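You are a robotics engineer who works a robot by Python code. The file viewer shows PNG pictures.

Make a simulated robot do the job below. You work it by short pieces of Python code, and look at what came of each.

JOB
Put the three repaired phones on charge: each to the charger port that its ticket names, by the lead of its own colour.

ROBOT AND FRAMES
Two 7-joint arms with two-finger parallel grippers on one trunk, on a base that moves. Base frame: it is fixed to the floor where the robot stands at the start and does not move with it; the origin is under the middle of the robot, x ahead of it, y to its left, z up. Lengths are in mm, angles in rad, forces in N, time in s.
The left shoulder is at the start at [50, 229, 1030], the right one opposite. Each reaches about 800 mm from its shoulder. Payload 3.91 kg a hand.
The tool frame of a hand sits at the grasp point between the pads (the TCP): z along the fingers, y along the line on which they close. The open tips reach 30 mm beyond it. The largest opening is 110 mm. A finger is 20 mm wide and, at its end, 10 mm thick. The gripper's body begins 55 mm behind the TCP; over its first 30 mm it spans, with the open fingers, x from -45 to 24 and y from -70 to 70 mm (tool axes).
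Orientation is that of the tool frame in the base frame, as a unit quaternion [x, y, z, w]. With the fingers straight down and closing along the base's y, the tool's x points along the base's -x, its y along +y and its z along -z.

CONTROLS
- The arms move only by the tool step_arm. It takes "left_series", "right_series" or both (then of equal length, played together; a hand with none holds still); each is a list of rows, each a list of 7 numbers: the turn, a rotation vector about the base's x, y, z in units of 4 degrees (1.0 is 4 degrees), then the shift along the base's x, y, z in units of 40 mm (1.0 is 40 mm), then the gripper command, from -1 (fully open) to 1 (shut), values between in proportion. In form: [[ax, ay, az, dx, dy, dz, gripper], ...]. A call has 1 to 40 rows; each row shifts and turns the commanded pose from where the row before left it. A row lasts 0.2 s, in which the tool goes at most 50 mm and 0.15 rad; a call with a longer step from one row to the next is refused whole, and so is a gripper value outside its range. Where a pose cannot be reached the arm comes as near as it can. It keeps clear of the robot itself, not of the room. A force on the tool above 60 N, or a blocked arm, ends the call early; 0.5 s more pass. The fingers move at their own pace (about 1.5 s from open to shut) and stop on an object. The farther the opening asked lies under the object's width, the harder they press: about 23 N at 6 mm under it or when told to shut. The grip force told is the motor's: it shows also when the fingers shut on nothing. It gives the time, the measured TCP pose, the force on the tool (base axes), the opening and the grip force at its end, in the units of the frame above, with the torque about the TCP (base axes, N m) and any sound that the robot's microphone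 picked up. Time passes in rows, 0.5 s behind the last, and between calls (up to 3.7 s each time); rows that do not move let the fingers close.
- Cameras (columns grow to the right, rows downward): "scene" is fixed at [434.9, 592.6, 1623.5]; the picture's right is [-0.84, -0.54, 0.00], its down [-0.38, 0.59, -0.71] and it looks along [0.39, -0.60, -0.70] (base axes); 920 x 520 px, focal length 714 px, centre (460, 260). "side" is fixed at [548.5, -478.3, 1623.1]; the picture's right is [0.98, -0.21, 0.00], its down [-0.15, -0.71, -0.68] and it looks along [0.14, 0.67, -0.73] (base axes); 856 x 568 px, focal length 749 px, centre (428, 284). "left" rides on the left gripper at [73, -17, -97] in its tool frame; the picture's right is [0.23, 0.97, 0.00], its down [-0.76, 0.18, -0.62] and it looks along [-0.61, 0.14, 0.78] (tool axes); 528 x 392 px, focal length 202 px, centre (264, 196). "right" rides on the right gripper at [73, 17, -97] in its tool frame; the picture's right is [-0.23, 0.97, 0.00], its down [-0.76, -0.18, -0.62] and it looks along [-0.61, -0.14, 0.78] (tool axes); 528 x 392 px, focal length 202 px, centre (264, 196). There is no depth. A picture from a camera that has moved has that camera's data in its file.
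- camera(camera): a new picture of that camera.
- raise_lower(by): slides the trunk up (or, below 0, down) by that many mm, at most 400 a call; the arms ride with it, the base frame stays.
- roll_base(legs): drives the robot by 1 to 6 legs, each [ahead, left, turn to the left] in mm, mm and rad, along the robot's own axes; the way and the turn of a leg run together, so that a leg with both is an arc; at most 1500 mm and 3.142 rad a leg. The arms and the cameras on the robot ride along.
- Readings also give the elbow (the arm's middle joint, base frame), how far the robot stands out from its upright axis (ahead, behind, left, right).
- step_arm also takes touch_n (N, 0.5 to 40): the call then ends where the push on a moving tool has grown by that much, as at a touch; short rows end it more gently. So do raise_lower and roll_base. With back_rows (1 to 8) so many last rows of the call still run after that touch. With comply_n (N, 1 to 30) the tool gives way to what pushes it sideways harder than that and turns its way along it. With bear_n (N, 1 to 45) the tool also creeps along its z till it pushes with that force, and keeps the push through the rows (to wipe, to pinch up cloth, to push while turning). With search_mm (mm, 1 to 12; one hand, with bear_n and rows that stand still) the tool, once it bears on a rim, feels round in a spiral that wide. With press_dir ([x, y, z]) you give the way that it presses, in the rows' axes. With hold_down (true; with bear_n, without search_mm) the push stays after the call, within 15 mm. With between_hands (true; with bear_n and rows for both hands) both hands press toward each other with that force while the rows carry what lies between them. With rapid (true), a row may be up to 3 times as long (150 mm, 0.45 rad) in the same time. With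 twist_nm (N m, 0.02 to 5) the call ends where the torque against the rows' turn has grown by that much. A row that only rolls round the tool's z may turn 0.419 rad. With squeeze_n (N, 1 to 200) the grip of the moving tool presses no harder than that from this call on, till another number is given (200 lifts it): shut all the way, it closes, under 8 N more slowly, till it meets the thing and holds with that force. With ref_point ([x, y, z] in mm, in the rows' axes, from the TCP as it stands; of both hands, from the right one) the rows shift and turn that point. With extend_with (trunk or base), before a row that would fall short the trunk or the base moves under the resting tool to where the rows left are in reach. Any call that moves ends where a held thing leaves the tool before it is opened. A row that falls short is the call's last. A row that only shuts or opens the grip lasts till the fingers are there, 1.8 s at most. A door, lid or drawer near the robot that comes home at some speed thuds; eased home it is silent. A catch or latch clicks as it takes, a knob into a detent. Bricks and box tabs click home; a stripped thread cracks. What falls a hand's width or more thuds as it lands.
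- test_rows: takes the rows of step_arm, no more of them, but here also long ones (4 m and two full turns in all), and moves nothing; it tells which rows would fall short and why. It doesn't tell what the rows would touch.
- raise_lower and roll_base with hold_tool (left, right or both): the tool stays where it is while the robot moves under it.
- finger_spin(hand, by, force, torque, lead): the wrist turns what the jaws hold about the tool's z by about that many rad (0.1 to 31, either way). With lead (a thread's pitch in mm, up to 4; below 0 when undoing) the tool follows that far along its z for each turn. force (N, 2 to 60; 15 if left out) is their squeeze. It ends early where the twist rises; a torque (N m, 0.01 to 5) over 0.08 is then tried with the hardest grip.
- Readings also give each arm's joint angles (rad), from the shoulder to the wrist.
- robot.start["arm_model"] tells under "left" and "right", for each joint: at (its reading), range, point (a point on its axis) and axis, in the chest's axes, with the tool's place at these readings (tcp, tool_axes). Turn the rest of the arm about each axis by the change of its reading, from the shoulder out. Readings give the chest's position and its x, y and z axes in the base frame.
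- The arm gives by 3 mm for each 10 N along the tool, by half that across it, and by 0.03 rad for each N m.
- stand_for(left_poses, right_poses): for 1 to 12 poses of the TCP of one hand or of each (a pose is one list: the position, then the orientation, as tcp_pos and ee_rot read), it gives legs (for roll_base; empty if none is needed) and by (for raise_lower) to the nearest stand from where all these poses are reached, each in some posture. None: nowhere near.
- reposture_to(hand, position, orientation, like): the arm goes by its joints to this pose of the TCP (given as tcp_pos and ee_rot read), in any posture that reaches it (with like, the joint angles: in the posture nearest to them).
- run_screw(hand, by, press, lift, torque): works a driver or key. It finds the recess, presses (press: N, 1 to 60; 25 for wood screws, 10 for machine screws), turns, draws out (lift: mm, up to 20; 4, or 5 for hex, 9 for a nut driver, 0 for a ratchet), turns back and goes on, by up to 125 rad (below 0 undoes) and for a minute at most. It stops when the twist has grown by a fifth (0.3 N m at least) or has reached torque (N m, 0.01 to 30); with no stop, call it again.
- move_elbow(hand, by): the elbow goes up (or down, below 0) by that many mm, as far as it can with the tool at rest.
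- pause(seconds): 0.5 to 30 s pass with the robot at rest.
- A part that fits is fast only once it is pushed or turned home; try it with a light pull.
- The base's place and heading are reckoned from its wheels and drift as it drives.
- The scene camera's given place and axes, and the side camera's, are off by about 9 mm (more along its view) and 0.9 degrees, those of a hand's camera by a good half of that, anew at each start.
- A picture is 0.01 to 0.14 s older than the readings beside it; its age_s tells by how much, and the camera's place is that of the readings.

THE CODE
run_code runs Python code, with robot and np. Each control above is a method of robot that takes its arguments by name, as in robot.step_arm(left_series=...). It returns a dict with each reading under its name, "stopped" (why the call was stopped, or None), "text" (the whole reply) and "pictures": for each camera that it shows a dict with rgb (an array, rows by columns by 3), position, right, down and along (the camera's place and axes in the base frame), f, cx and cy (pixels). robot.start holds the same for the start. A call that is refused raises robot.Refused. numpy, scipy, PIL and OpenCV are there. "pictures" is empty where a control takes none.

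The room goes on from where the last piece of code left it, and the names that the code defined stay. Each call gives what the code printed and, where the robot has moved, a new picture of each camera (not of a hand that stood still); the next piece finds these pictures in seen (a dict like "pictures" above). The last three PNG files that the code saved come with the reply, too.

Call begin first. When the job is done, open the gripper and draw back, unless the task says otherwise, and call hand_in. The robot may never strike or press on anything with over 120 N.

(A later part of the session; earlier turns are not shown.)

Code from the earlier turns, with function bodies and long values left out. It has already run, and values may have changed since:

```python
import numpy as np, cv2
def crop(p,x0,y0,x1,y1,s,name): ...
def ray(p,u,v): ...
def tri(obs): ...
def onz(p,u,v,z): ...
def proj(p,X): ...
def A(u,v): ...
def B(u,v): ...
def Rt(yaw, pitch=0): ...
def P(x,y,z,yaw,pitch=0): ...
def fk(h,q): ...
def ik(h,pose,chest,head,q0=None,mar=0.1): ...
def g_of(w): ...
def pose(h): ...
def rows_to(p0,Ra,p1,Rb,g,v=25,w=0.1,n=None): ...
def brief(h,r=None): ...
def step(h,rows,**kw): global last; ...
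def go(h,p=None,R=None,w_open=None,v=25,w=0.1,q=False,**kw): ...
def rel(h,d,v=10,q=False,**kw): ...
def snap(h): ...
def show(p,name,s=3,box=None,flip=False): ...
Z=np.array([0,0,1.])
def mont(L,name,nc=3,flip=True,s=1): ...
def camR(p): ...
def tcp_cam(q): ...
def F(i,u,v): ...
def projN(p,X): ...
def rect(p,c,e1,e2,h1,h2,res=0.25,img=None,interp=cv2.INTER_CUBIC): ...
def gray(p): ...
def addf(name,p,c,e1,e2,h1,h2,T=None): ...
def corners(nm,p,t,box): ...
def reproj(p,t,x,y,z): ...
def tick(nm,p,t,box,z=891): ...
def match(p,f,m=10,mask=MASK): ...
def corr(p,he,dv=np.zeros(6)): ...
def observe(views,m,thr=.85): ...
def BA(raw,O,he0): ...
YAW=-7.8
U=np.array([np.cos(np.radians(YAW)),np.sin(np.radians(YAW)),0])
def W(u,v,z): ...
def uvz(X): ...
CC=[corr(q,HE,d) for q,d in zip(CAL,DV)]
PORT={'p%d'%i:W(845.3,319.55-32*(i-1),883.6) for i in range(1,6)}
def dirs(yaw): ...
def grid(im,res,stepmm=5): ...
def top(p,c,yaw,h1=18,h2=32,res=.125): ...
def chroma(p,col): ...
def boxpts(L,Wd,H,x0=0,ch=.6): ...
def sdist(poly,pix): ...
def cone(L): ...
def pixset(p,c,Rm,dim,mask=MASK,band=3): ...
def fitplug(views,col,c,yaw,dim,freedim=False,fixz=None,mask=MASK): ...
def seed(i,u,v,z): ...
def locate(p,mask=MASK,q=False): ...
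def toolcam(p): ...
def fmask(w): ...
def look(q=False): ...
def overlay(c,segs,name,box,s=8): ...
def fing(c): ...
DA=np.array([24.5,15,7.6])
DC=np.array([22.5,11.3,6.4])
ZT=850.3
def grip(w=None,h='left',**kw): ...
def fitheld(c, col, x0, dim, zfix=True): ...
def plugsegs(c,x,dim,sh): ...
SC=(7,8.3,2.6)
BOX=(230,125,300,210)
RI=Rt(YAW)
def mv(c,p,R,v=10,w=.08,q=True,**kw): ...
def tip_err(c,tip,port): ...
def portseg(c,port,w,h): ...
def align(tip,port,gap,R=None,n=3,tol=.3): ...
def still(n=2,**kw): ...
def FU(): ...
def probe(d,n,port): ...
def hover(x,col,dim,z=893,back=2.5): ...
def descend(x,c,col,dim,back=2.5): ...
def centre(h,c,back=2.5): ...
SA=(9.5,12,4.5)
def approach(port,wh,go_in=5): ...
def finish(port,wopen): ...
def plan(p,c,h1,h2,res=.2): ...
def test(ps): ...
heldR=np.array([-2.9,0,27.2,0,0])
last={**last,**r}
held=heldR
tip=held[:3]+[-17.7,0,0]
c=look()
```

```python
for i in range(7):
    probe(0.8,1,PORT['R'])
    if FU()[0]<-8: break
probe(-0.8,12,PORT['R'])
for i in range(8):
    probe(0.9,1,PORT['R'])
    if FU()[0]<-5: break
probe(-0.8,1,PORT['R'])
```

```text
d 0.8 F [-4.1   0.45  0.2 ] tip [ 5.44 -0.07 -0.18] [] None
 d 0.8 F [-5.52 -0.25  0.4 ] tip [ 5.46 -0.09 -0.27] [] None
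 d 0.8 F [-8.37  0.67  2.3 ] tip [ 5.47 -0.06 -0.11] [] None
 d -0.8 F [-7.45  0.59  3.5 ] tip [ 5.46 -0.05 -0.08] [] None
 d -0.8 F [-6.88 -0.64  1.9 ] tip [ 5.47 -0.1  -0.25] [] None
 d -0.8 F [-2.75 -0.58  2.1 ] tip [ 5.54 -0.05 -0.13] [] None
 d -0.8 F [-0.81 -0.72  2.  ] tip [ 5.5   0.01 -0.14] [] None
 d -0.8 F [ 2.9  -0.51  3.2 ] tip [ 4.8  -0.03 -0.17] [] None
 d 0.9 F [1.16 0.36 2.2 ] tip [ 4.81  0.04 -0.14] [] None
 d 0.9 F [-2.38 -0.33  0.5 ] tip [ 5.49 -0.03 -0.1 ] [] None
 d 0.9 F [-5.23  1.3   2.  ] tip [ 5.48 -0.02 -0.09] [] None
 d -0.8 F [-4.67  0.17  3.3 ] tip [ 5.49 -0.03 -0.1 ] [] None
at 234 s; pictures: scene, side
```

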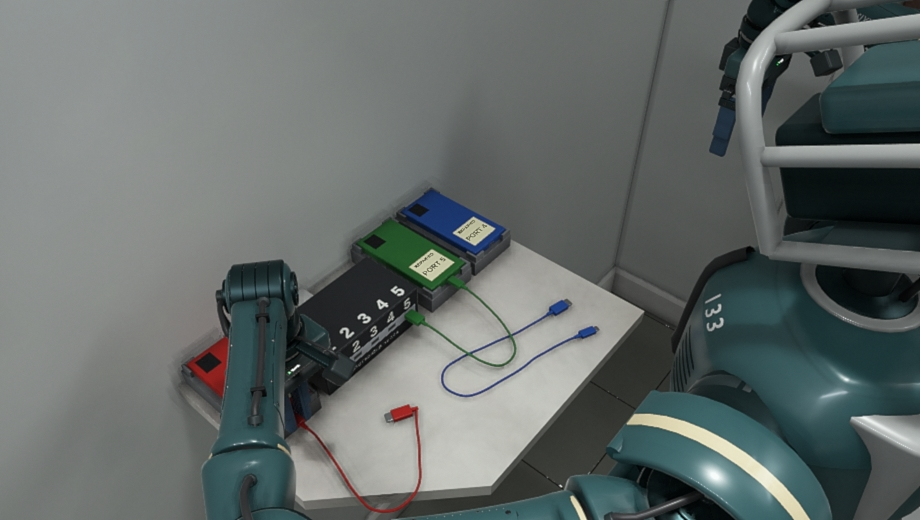

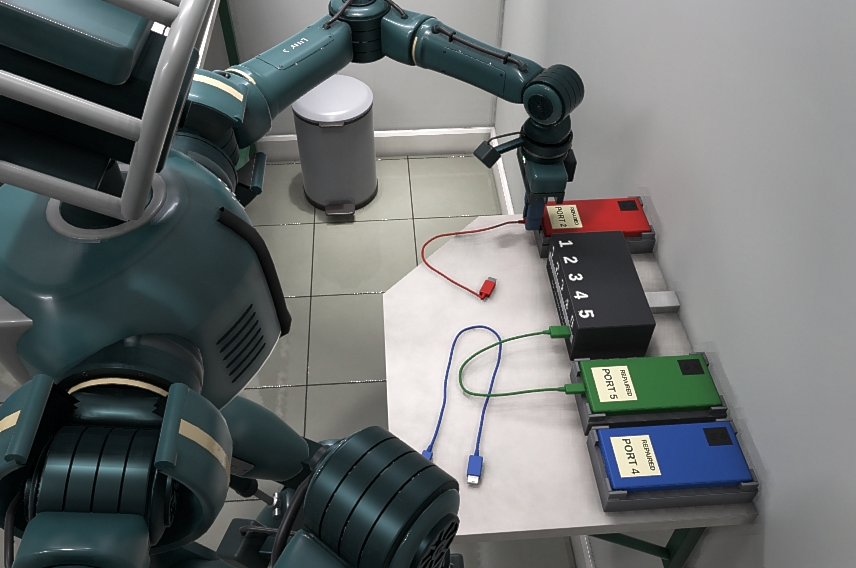

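```python
grip(20)
rel('left',45*Z,v=5,q=True)
go('left',W(880,400,960),Rt(YAW,0),w_open=90,q=True)
c=look();cR=c
go('left',W(800,335,950),Rt(35,0),w_open=32,q=True)
c=look()
mont([top(cR,PORT['R']+3.2*Z-8*U,YAW,30,35,.1)],'a.png',1)
show(c,'b.png',3,flip=True)
```

```text
left t 234.9 p [878.0, 287.3, 909.9] ypr [-7.44  1.32  0.95] F [0.4, 0.1, -0.7] T [0.01, 0.0, -0.02] open 20.3 gf 0.0 stop None
    ["left joints allow a turn about the tool's z of: [3.665, -2.269]"]
loc n 6 rms 0.15 tcp uvz [880.55 399.12 958.28] ypr [-7.67  0.12 -0.24] read [879.71 399.59 958.8 ]
loc n 10 rms 0.08 tcp uvz [800.06 335.3  951.21] ypr [35.13 -0.32  0.13] read [799.47 336.21 950.6 ]
at 240 s; pictures: scene, left, side, a.png, b.png
```

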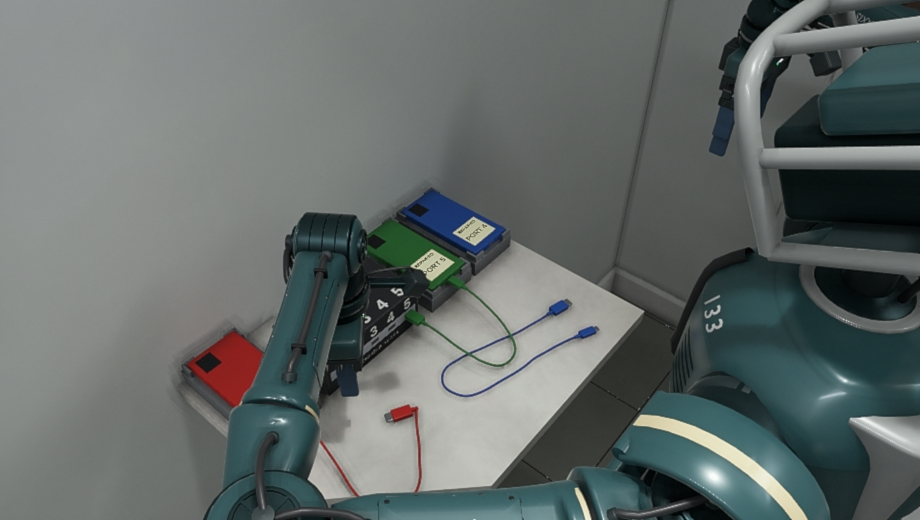

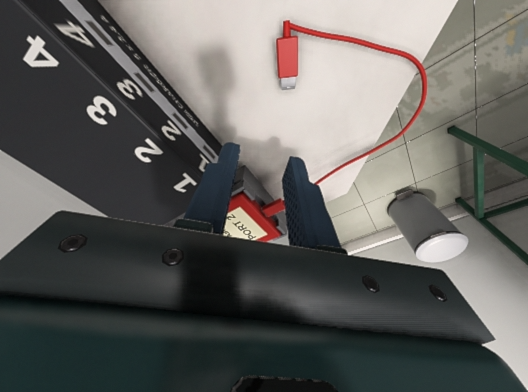

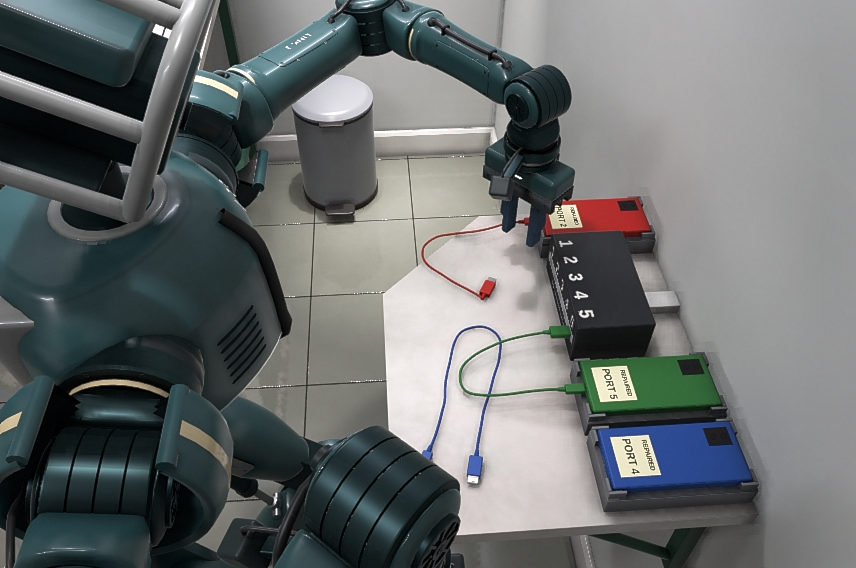

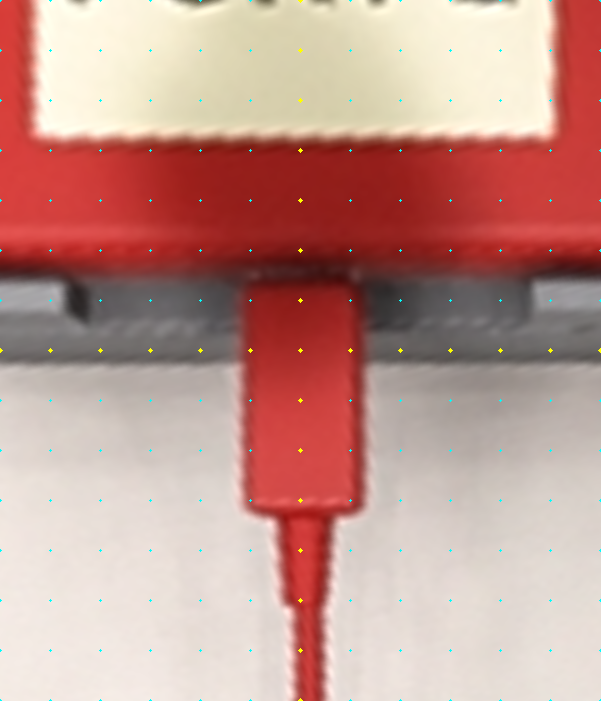

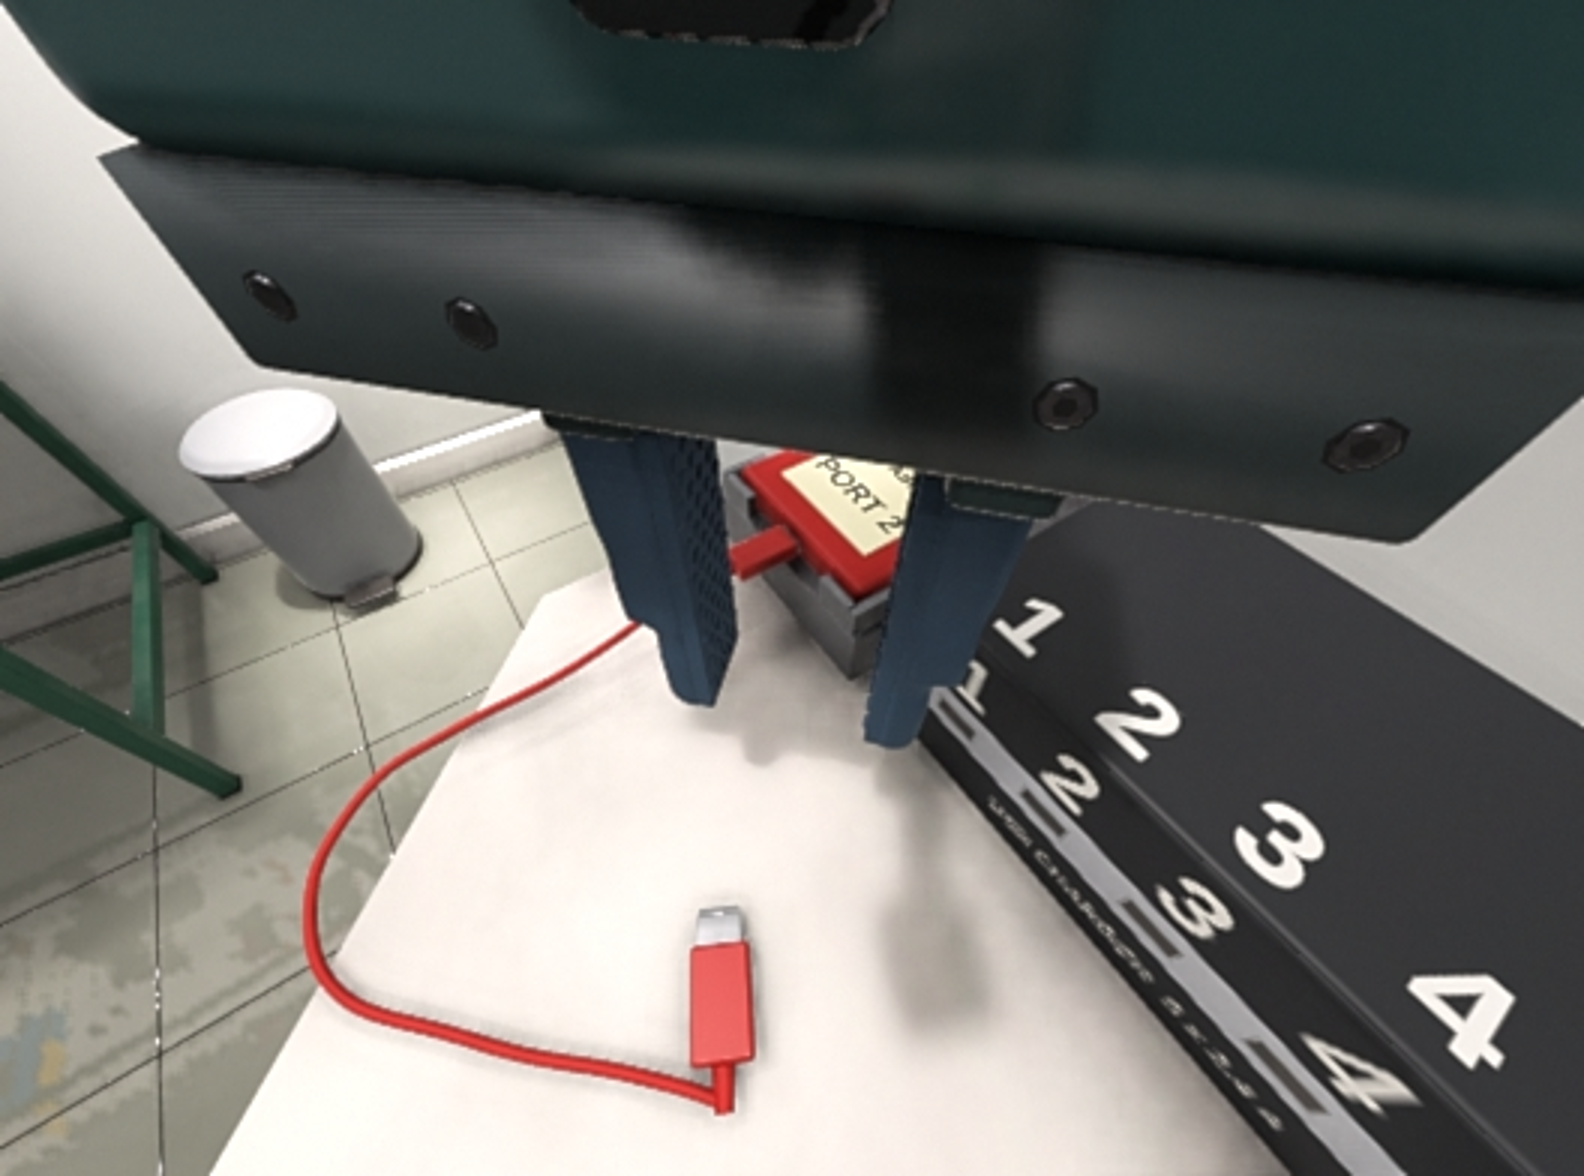

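```python
s0=onz(c,287,58,ZT+3.8)
x=fitplug([c],'R',s0,45,DA,fixz=ZT+3.8,mask=None)
go('left',None,None,w_open=27,q=True)
x,c=hover(x,'R',DA,z=893,back=2.0)
overlay(c,fing(c),'a.png',(190,80,340,230),7);
```

```text
R 1 views [788.76 196.54 854.1   54.18  24.5   15.     7.6 ] rms 0.151 bottom 850.3
loc n 1 rms 0.01 tcp uvz [753.94 299.01 892.47] ypr [54.44 -0.06 -0.01] read [752.59 299.71 892.7 ]
R 1 views [789.08 195.93 854.1   54.21  24.5   15.     7.6 ] rms 0.102 bottom 850.3
plug in tool [-2.49 -0.07 38.37]
at 243 s; pictures: scene, left, side, a.png
```

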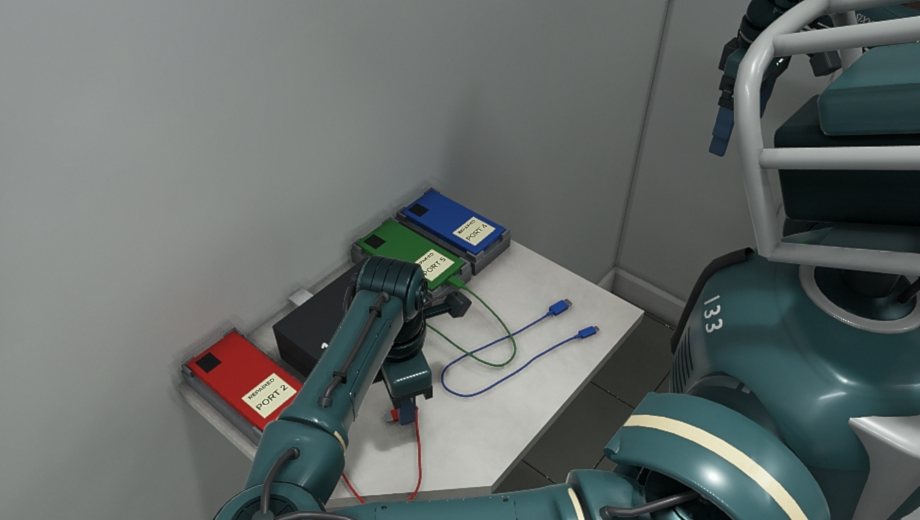

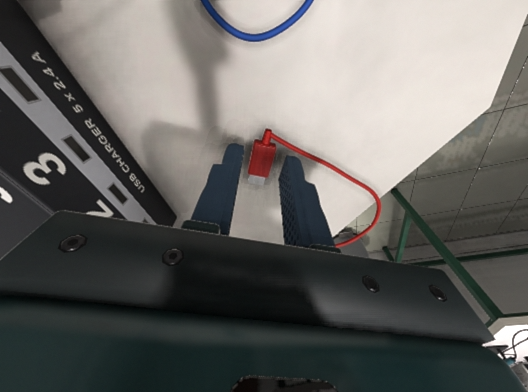

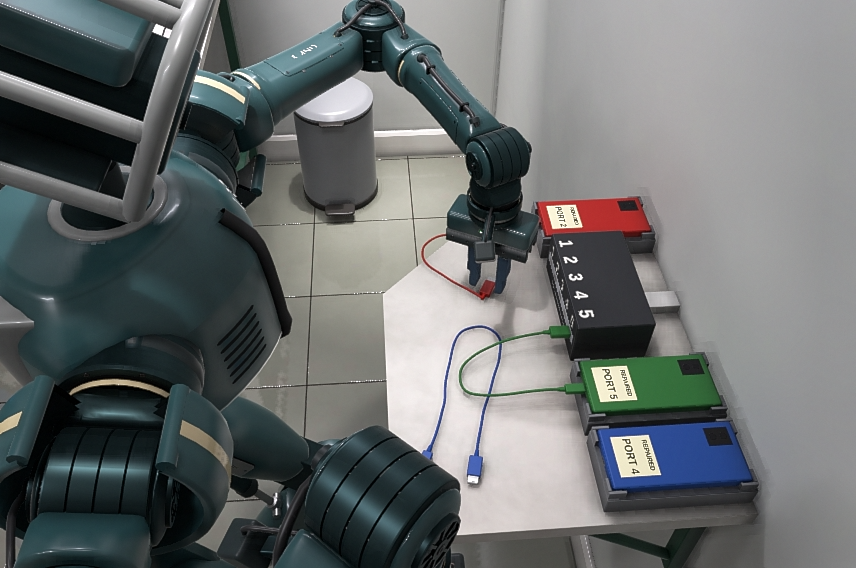

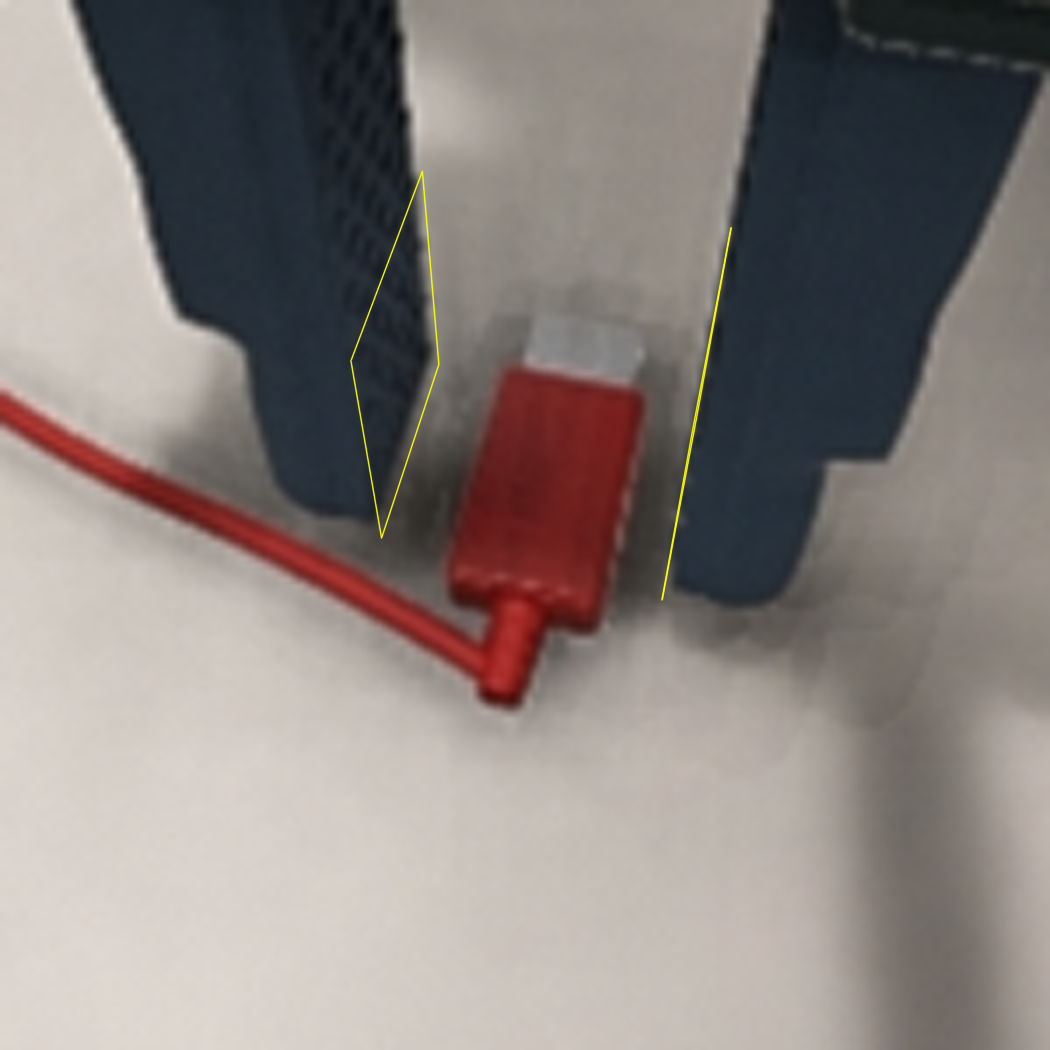

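```python
grip(23);c=look(True)
x=fitplug([c],'R',x[:3],x[3],DA,fixz=x[2],mask=None)
held,c=descend(x,c,'R',DA,back=1.0)
B2=(220,115,320,210)
mont([overlay(c,[],None,B2,8),overlay(c,plugsegs(c,held,DA,SA),None,B2,8)],'a.png',2)
```

```text
left t 243.2 p [786.4, 194.7, 892.8] ypr [54.36 -0.2  -0.1 ] F [0.2, -0.3, 1.0] T [-0.01, -0.02, 0.01] open 22.6 gf 0.1 stop None
    ["left joints allow a turn about the tool's z of: [5.236, -0.698]"]
R 1 views [789.13 196.28 854.1   53.76  24.5   15.     7.6 ] rms 0.102 bottom 850.3
left t 246.7 p [788.7, 197.3, 880.6] ypr [53.34 -0.1  -0.05] F [-0.2, 0.4, -0.6] T [0.0, 0.0, 0.0] open 22.6 gf 0.1 stop stopped in row 9 (left hand): the force on the tool changed by as much as was asked; the commanded pose now lies on the row's line, as far along as the tool got
    ["left joints allow a turn about the tool's z of: [5.061, -0.698]", "stopped in row 9 (left hand): the force on the tool changed by as much as was asked; the commanded pose now lies on the row's line, as far along as the tool got"]
loc n 1 rms 0.01 tcp uvz [755.34 301.64 879.65] ypr [53.28 -0.11 -0.01] read [754.63 302.51 880.6 ]
held [-0.58  0.18 26.6  -0.   -0.32]
at 247 s; pictures: scene, left, side, a.png
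```

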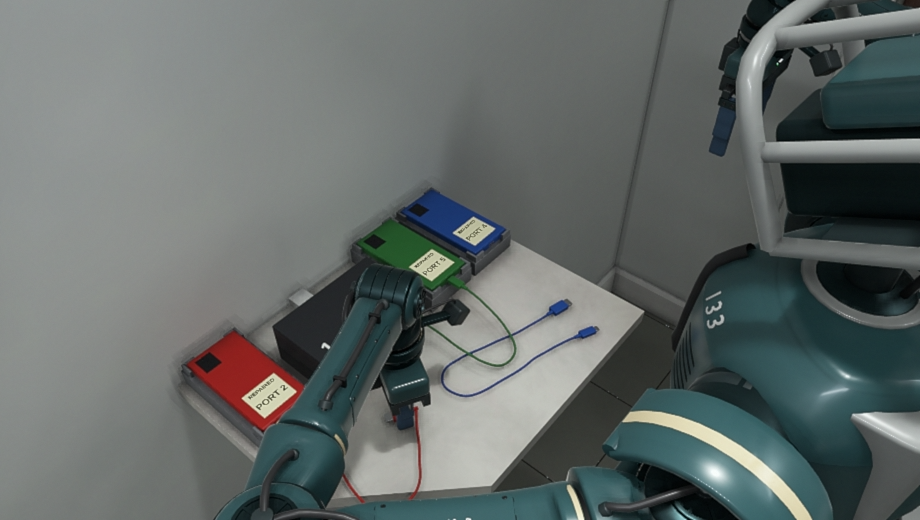

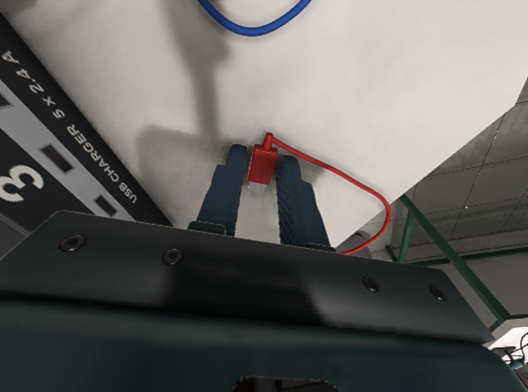

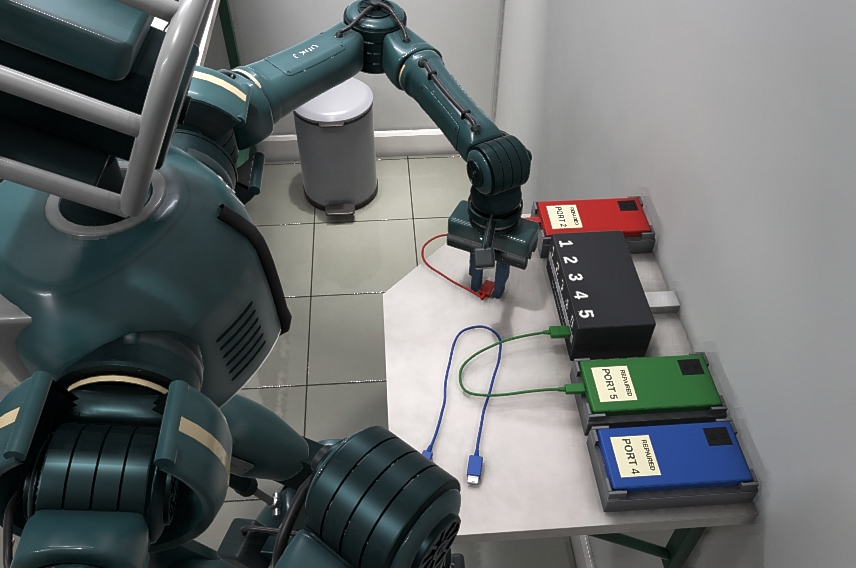

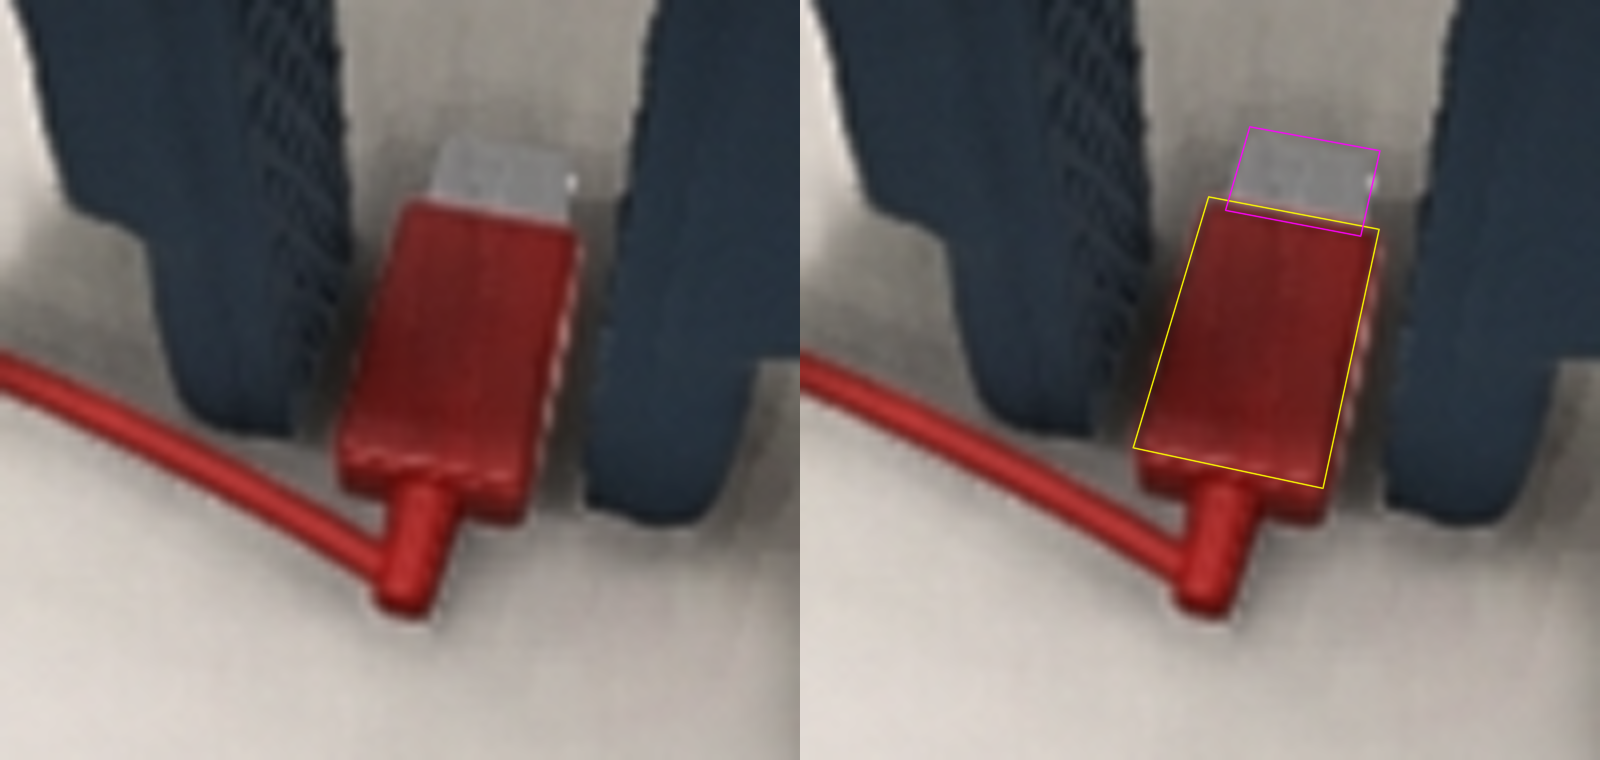

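```python
centre(held,c,back=1.7)
c0=look(True);h0=fitheld(c0,'R',[-1.5,0,26.6,0,0],DA);print(h0)
grip();c1=look(True)
rel('left',33*Z,v=5,q=True);c2=look(True)
h2=fitheld(c2,'R',[-1.5,0,26.6,0,0],DA);print(h2)
held=np.array([h0[0],0,26.6,0,0]);SA=(9,12,4.5);tip=held[:3]+[-12.25-SA[0],0,0]
mv(c2,PORT['p2']-18*U+2*Z-RI.apply(tip),RI,v=6,w=.06)
c=align(tip,PORT['p2'],8)
mont([overlay(c1,[],None,BOX,8),overlay(c2,[],None,BOX,8),overlay(c,plugsegs(c,held,DA,SA)+portseg(c,PORT['p2'],13.2,5.6),None,BOX,8)],'a.png',3)
```

```text
[-1.43  0.53 26.6  -0.   -0.41]
left t 248.2 p [789.1, 195.8, 881.2] ypr [53.23  0.26  0.26] F [-0.3, -0.4, 0.0] T [-0.02, 0.0, 0.01] open 15.0 gf 23.3 stop None
    ["left joints allow a turn about the tool's z of: [5.061, -0.698]"]
[-1.51  0.79 26.6  -0.   -2.86]
 nf 2 tip-port uvz [-18.09   1.48   1.29] ypr [-7.95 -0.06  0.08]
 nf 5 tip-port uvz [-8.32  0.29 -0.02] ypr [-7.84  0.03 -0.1 ]
at 255 s; pictures: scene, left, side, a.png
```

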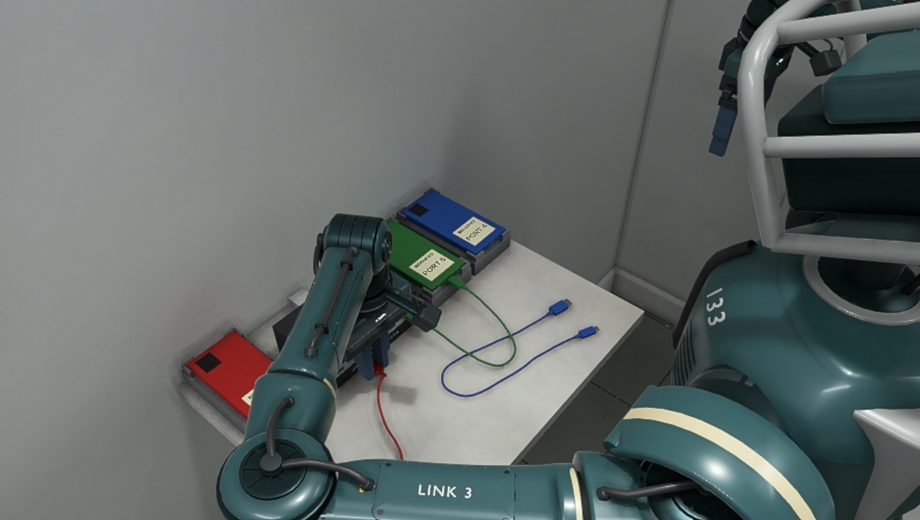

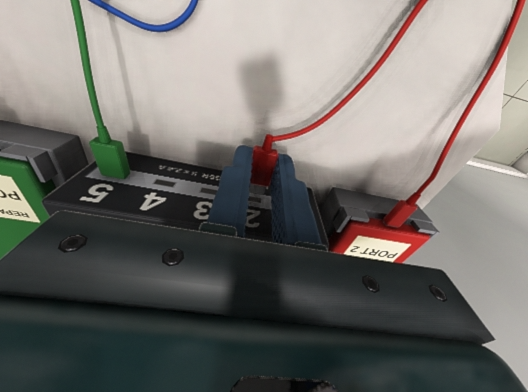

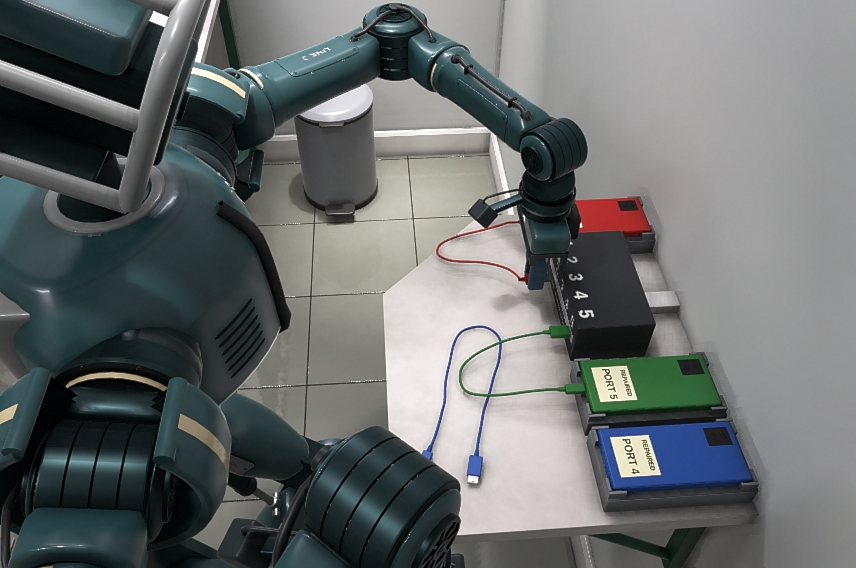

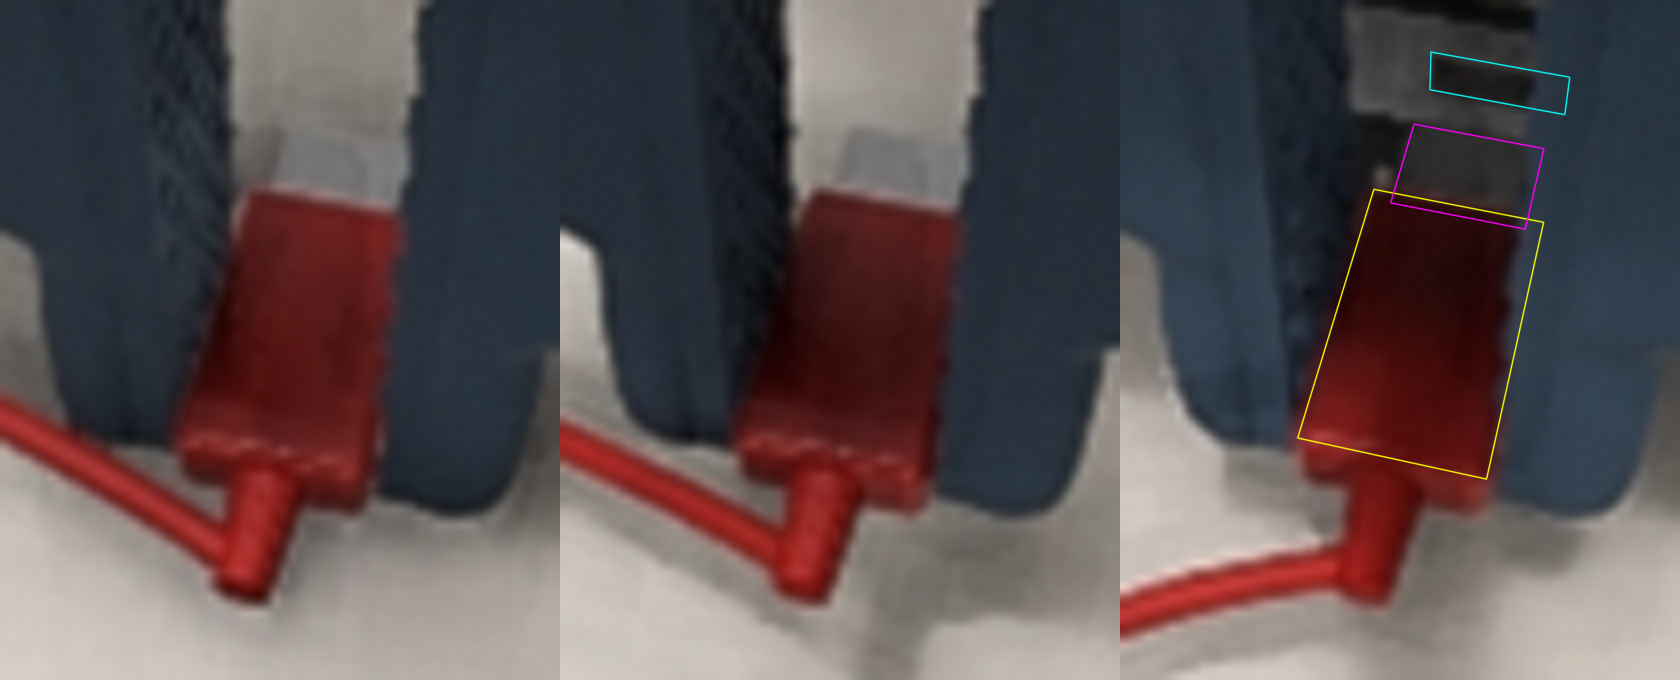

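```python
mv(c,W(790,275,910),Rt(YAW-30),v=6,w=.06);c=look(True)
mv(c,W(785,262,910),Rt(YAW-85),v=6,w=.06);c=look(True);ca=c
mv(c,W(800,287,911),RI,v=6,w=.06);c=look(True)
mont([ca,c],'a.png',2,s=1)
```

```text
at 266 s; pictures: scene, left, side, a.png
```

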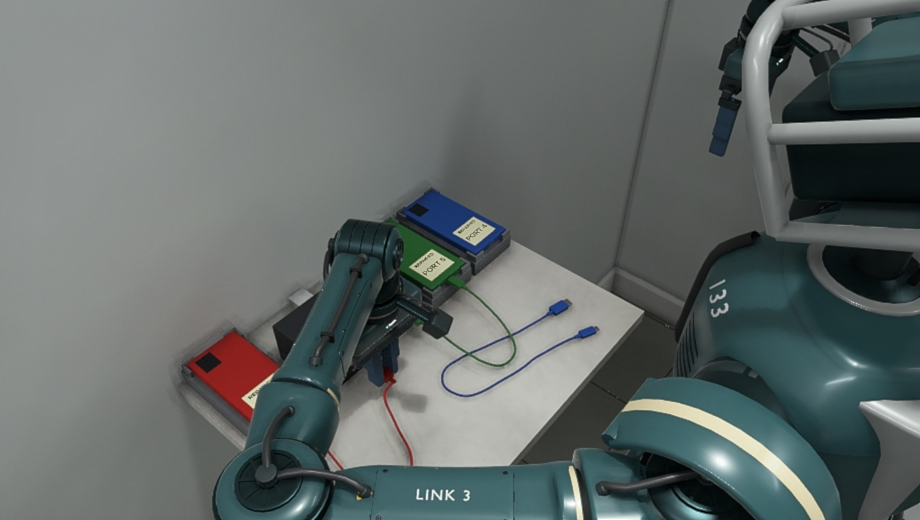

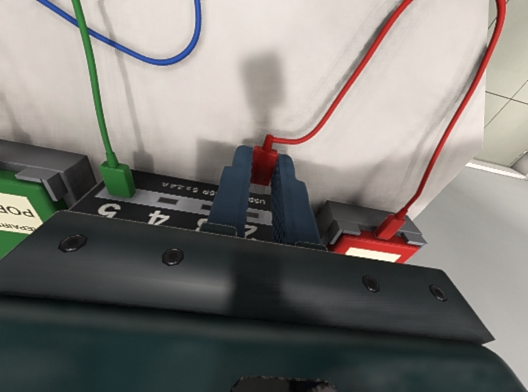

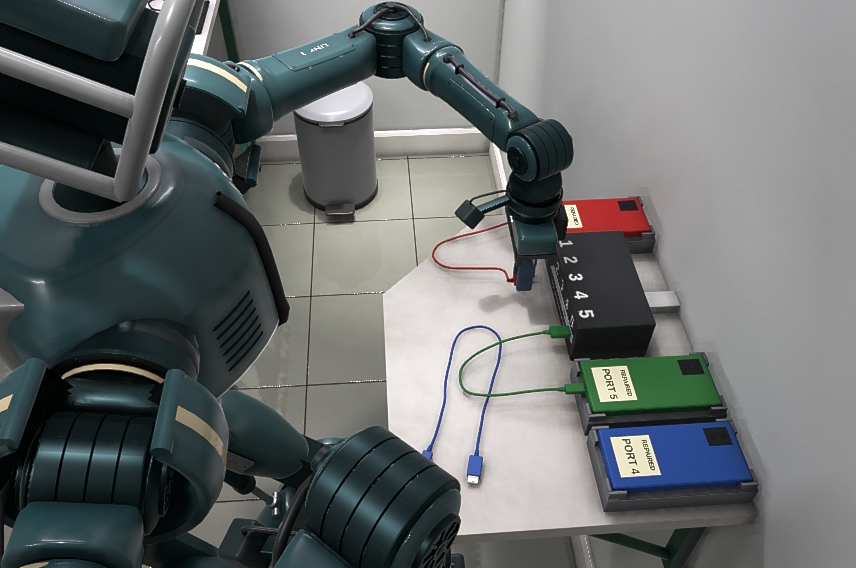

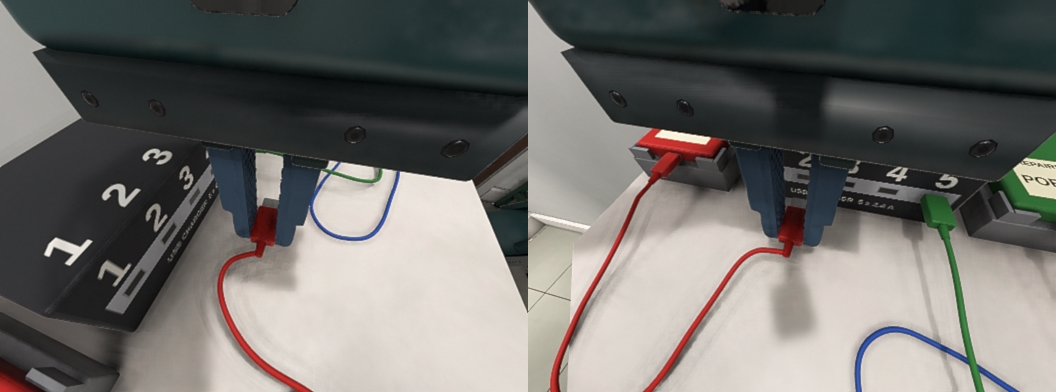

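```python
mv(c,W(770,270,945),Rt(YAW-70),v=6,w=.07);c=look(True)
mv(c,W(745,150,945),Rt(YAW-100),v=5,w=.07,q=False);c=look(True)
show(c,'a.png',2,flip=True)
```

```text
left t 275.9 p [759.9, 45.8, 947.5] ypr [-107.98    0.16   -0.03] F [0.3, -0.3, -0.2] T [0.02, 0.02, -0.01] open 15.0 gf 22.9 stop None
    ["left joints allow a turn about the tool's z of: [2.618, -3.316]"]
at 276 s; pictures: scene, left, side, a.png
```

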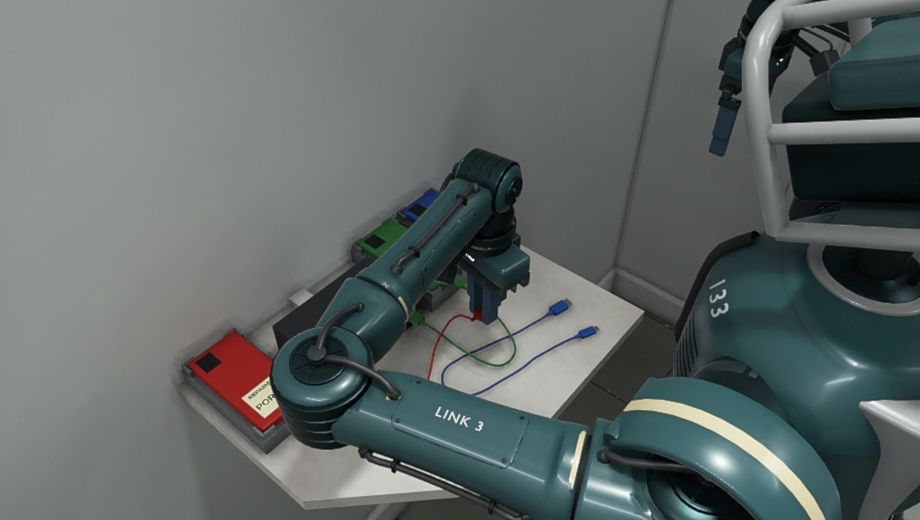

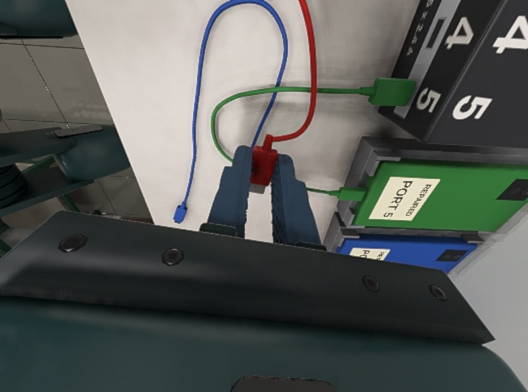

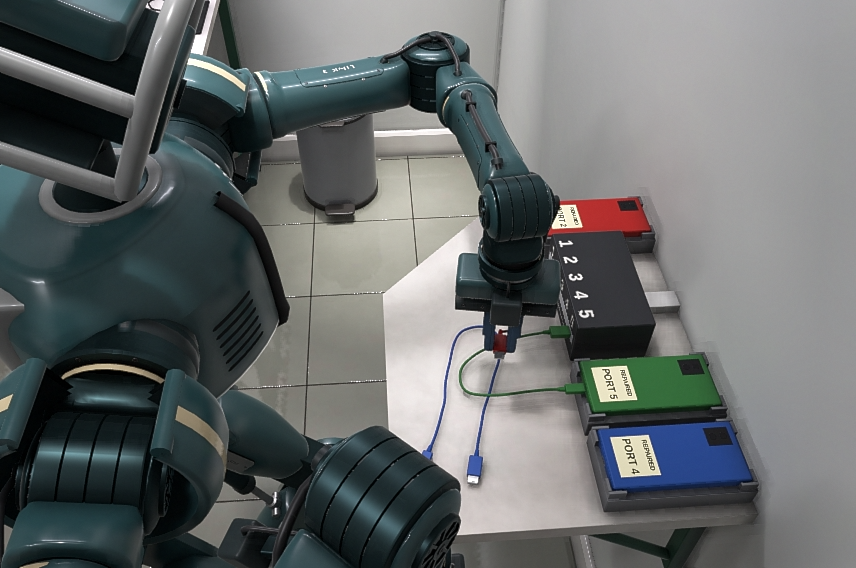

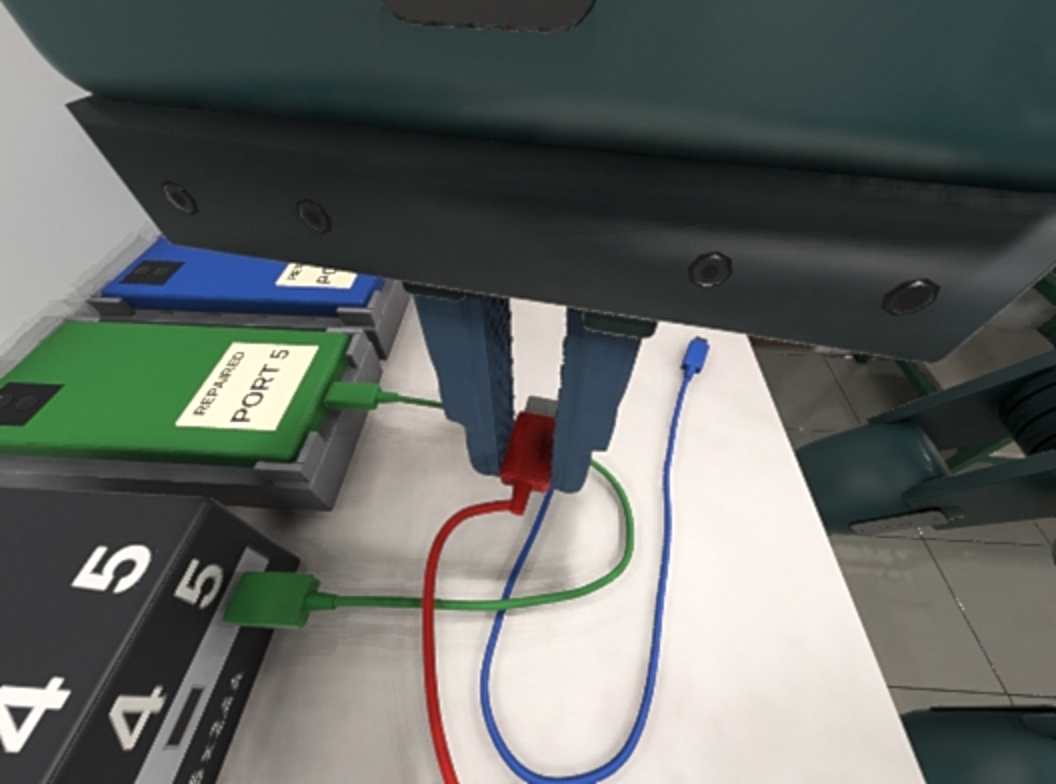

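```python
q=CC[7];pp=[(308,1133+0),(248,1139),(170,1108),(130,1095),(120,1066),(135,1040),(160,1032),(200,1040),(240,1055),(266,1068)]
P_=np.array([onz(q,527-u,391-(v-784),852) for u,v in pp[1:]]);print('approx length',np.linalg.norm(np.diff(P_,axis=0),axis=1).sum())
ims=[]
d=W(-60,-240,30);d/=np.linalg.norm(d)
for i in range(4):
    rel('left',6*d,v=2,q=True);step('left',[[0,0,0,0,0,0,1]]*4);c=look(True);print(FU())
    ims.append(overlay(c,[],None,(220,40,360,210),3))
    if np.linalg.norm(FU())>1.3: break
mont(ims,'a.png',4)
```

```text
approx length 301.12050819035505
[ 0.24 -0.27 -0.3 ]
[ 0.23 -0.17 -0.3 ]
[-0.44  0.24  0.3 ]
[ 0.54 -0.23 -0.3 ]
at 284 s; pictures: scene, left, side, a.png
```

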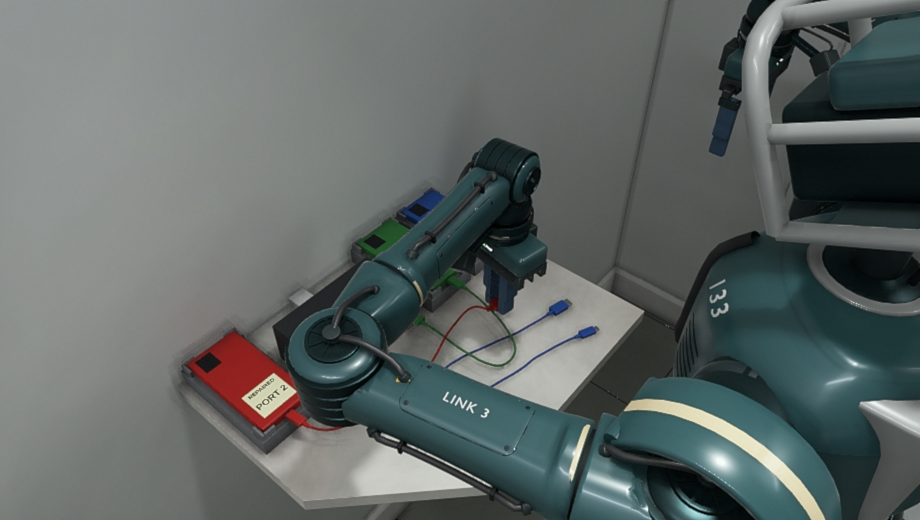

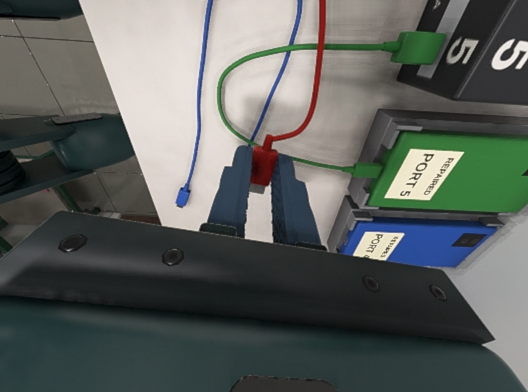

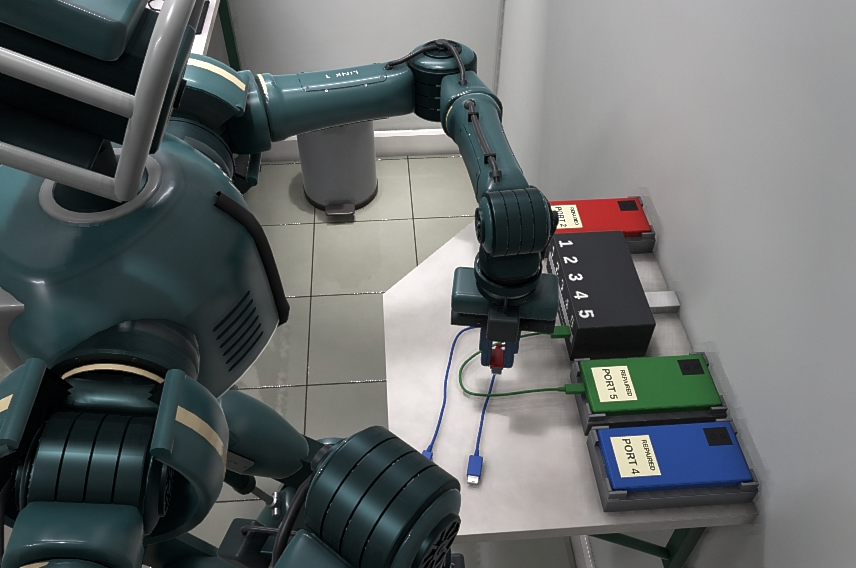

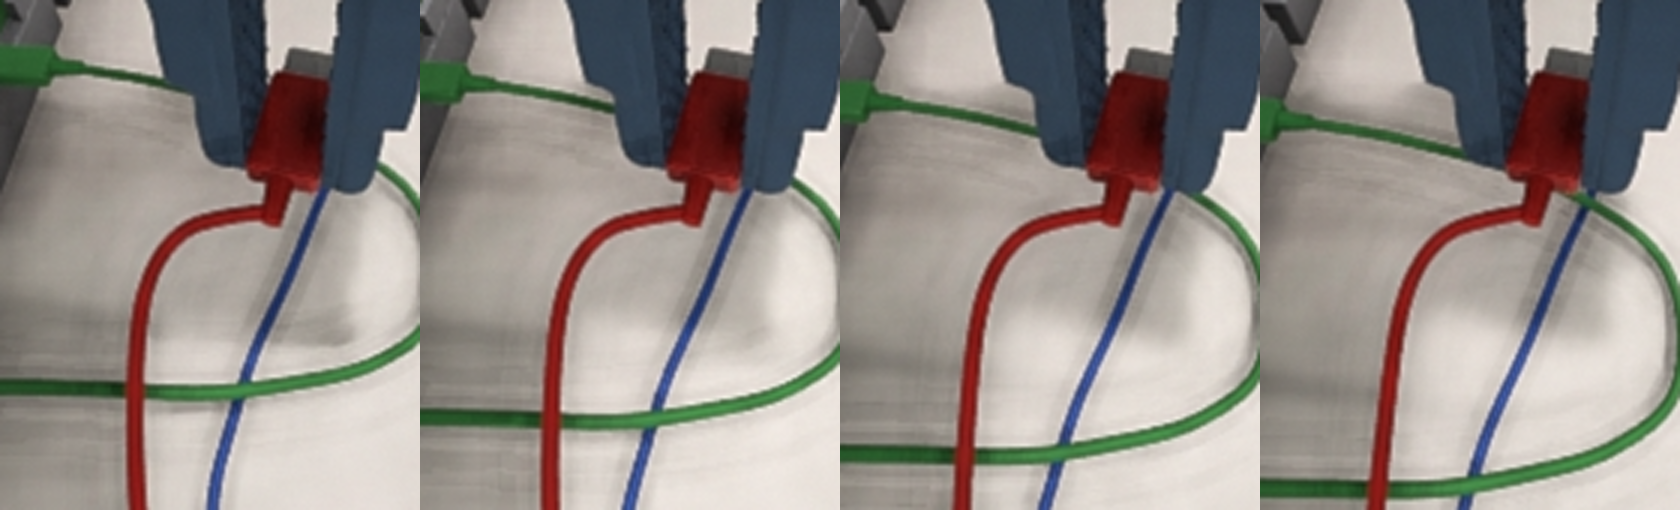

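```python
ims=[]
for i in range(6):
    rel('left',4*d,v=2,q=True);step('left',[[0,0,0,0,0,0,1]]*5);c=look(True);f=np.array(last['left_contact_force'])@d
    print(FU(),round(f,2),'chord',np.linalg.norm(c['tcp']+c['R'].apply([20,0,26.6])-W(812,404.7,883.5)).round(1))
    ims.append(overlay(c,[],None,(220,40,360,210),3))
    if f<-0.8: break
mont(ims,'a.png',3)
```

```text
[ 0.45 -0.34 -0.1 ] 0.21 chord 274.6
[-0.38  0.55  0.2 ] -0.42 chord 278.6
[0.23 0.54 0.  ] -0.57 chord 281.8
[-0.33 -0.55 -0.1 ] 0.6 chord 286.4
[-0.25  0.37  0.  ] -0.29 chord 290.7
[ 1.06 -0.36 -0.1 ] 0.08 chord 294.1
at 295 s; pictures: scene, left, side, a.png
```

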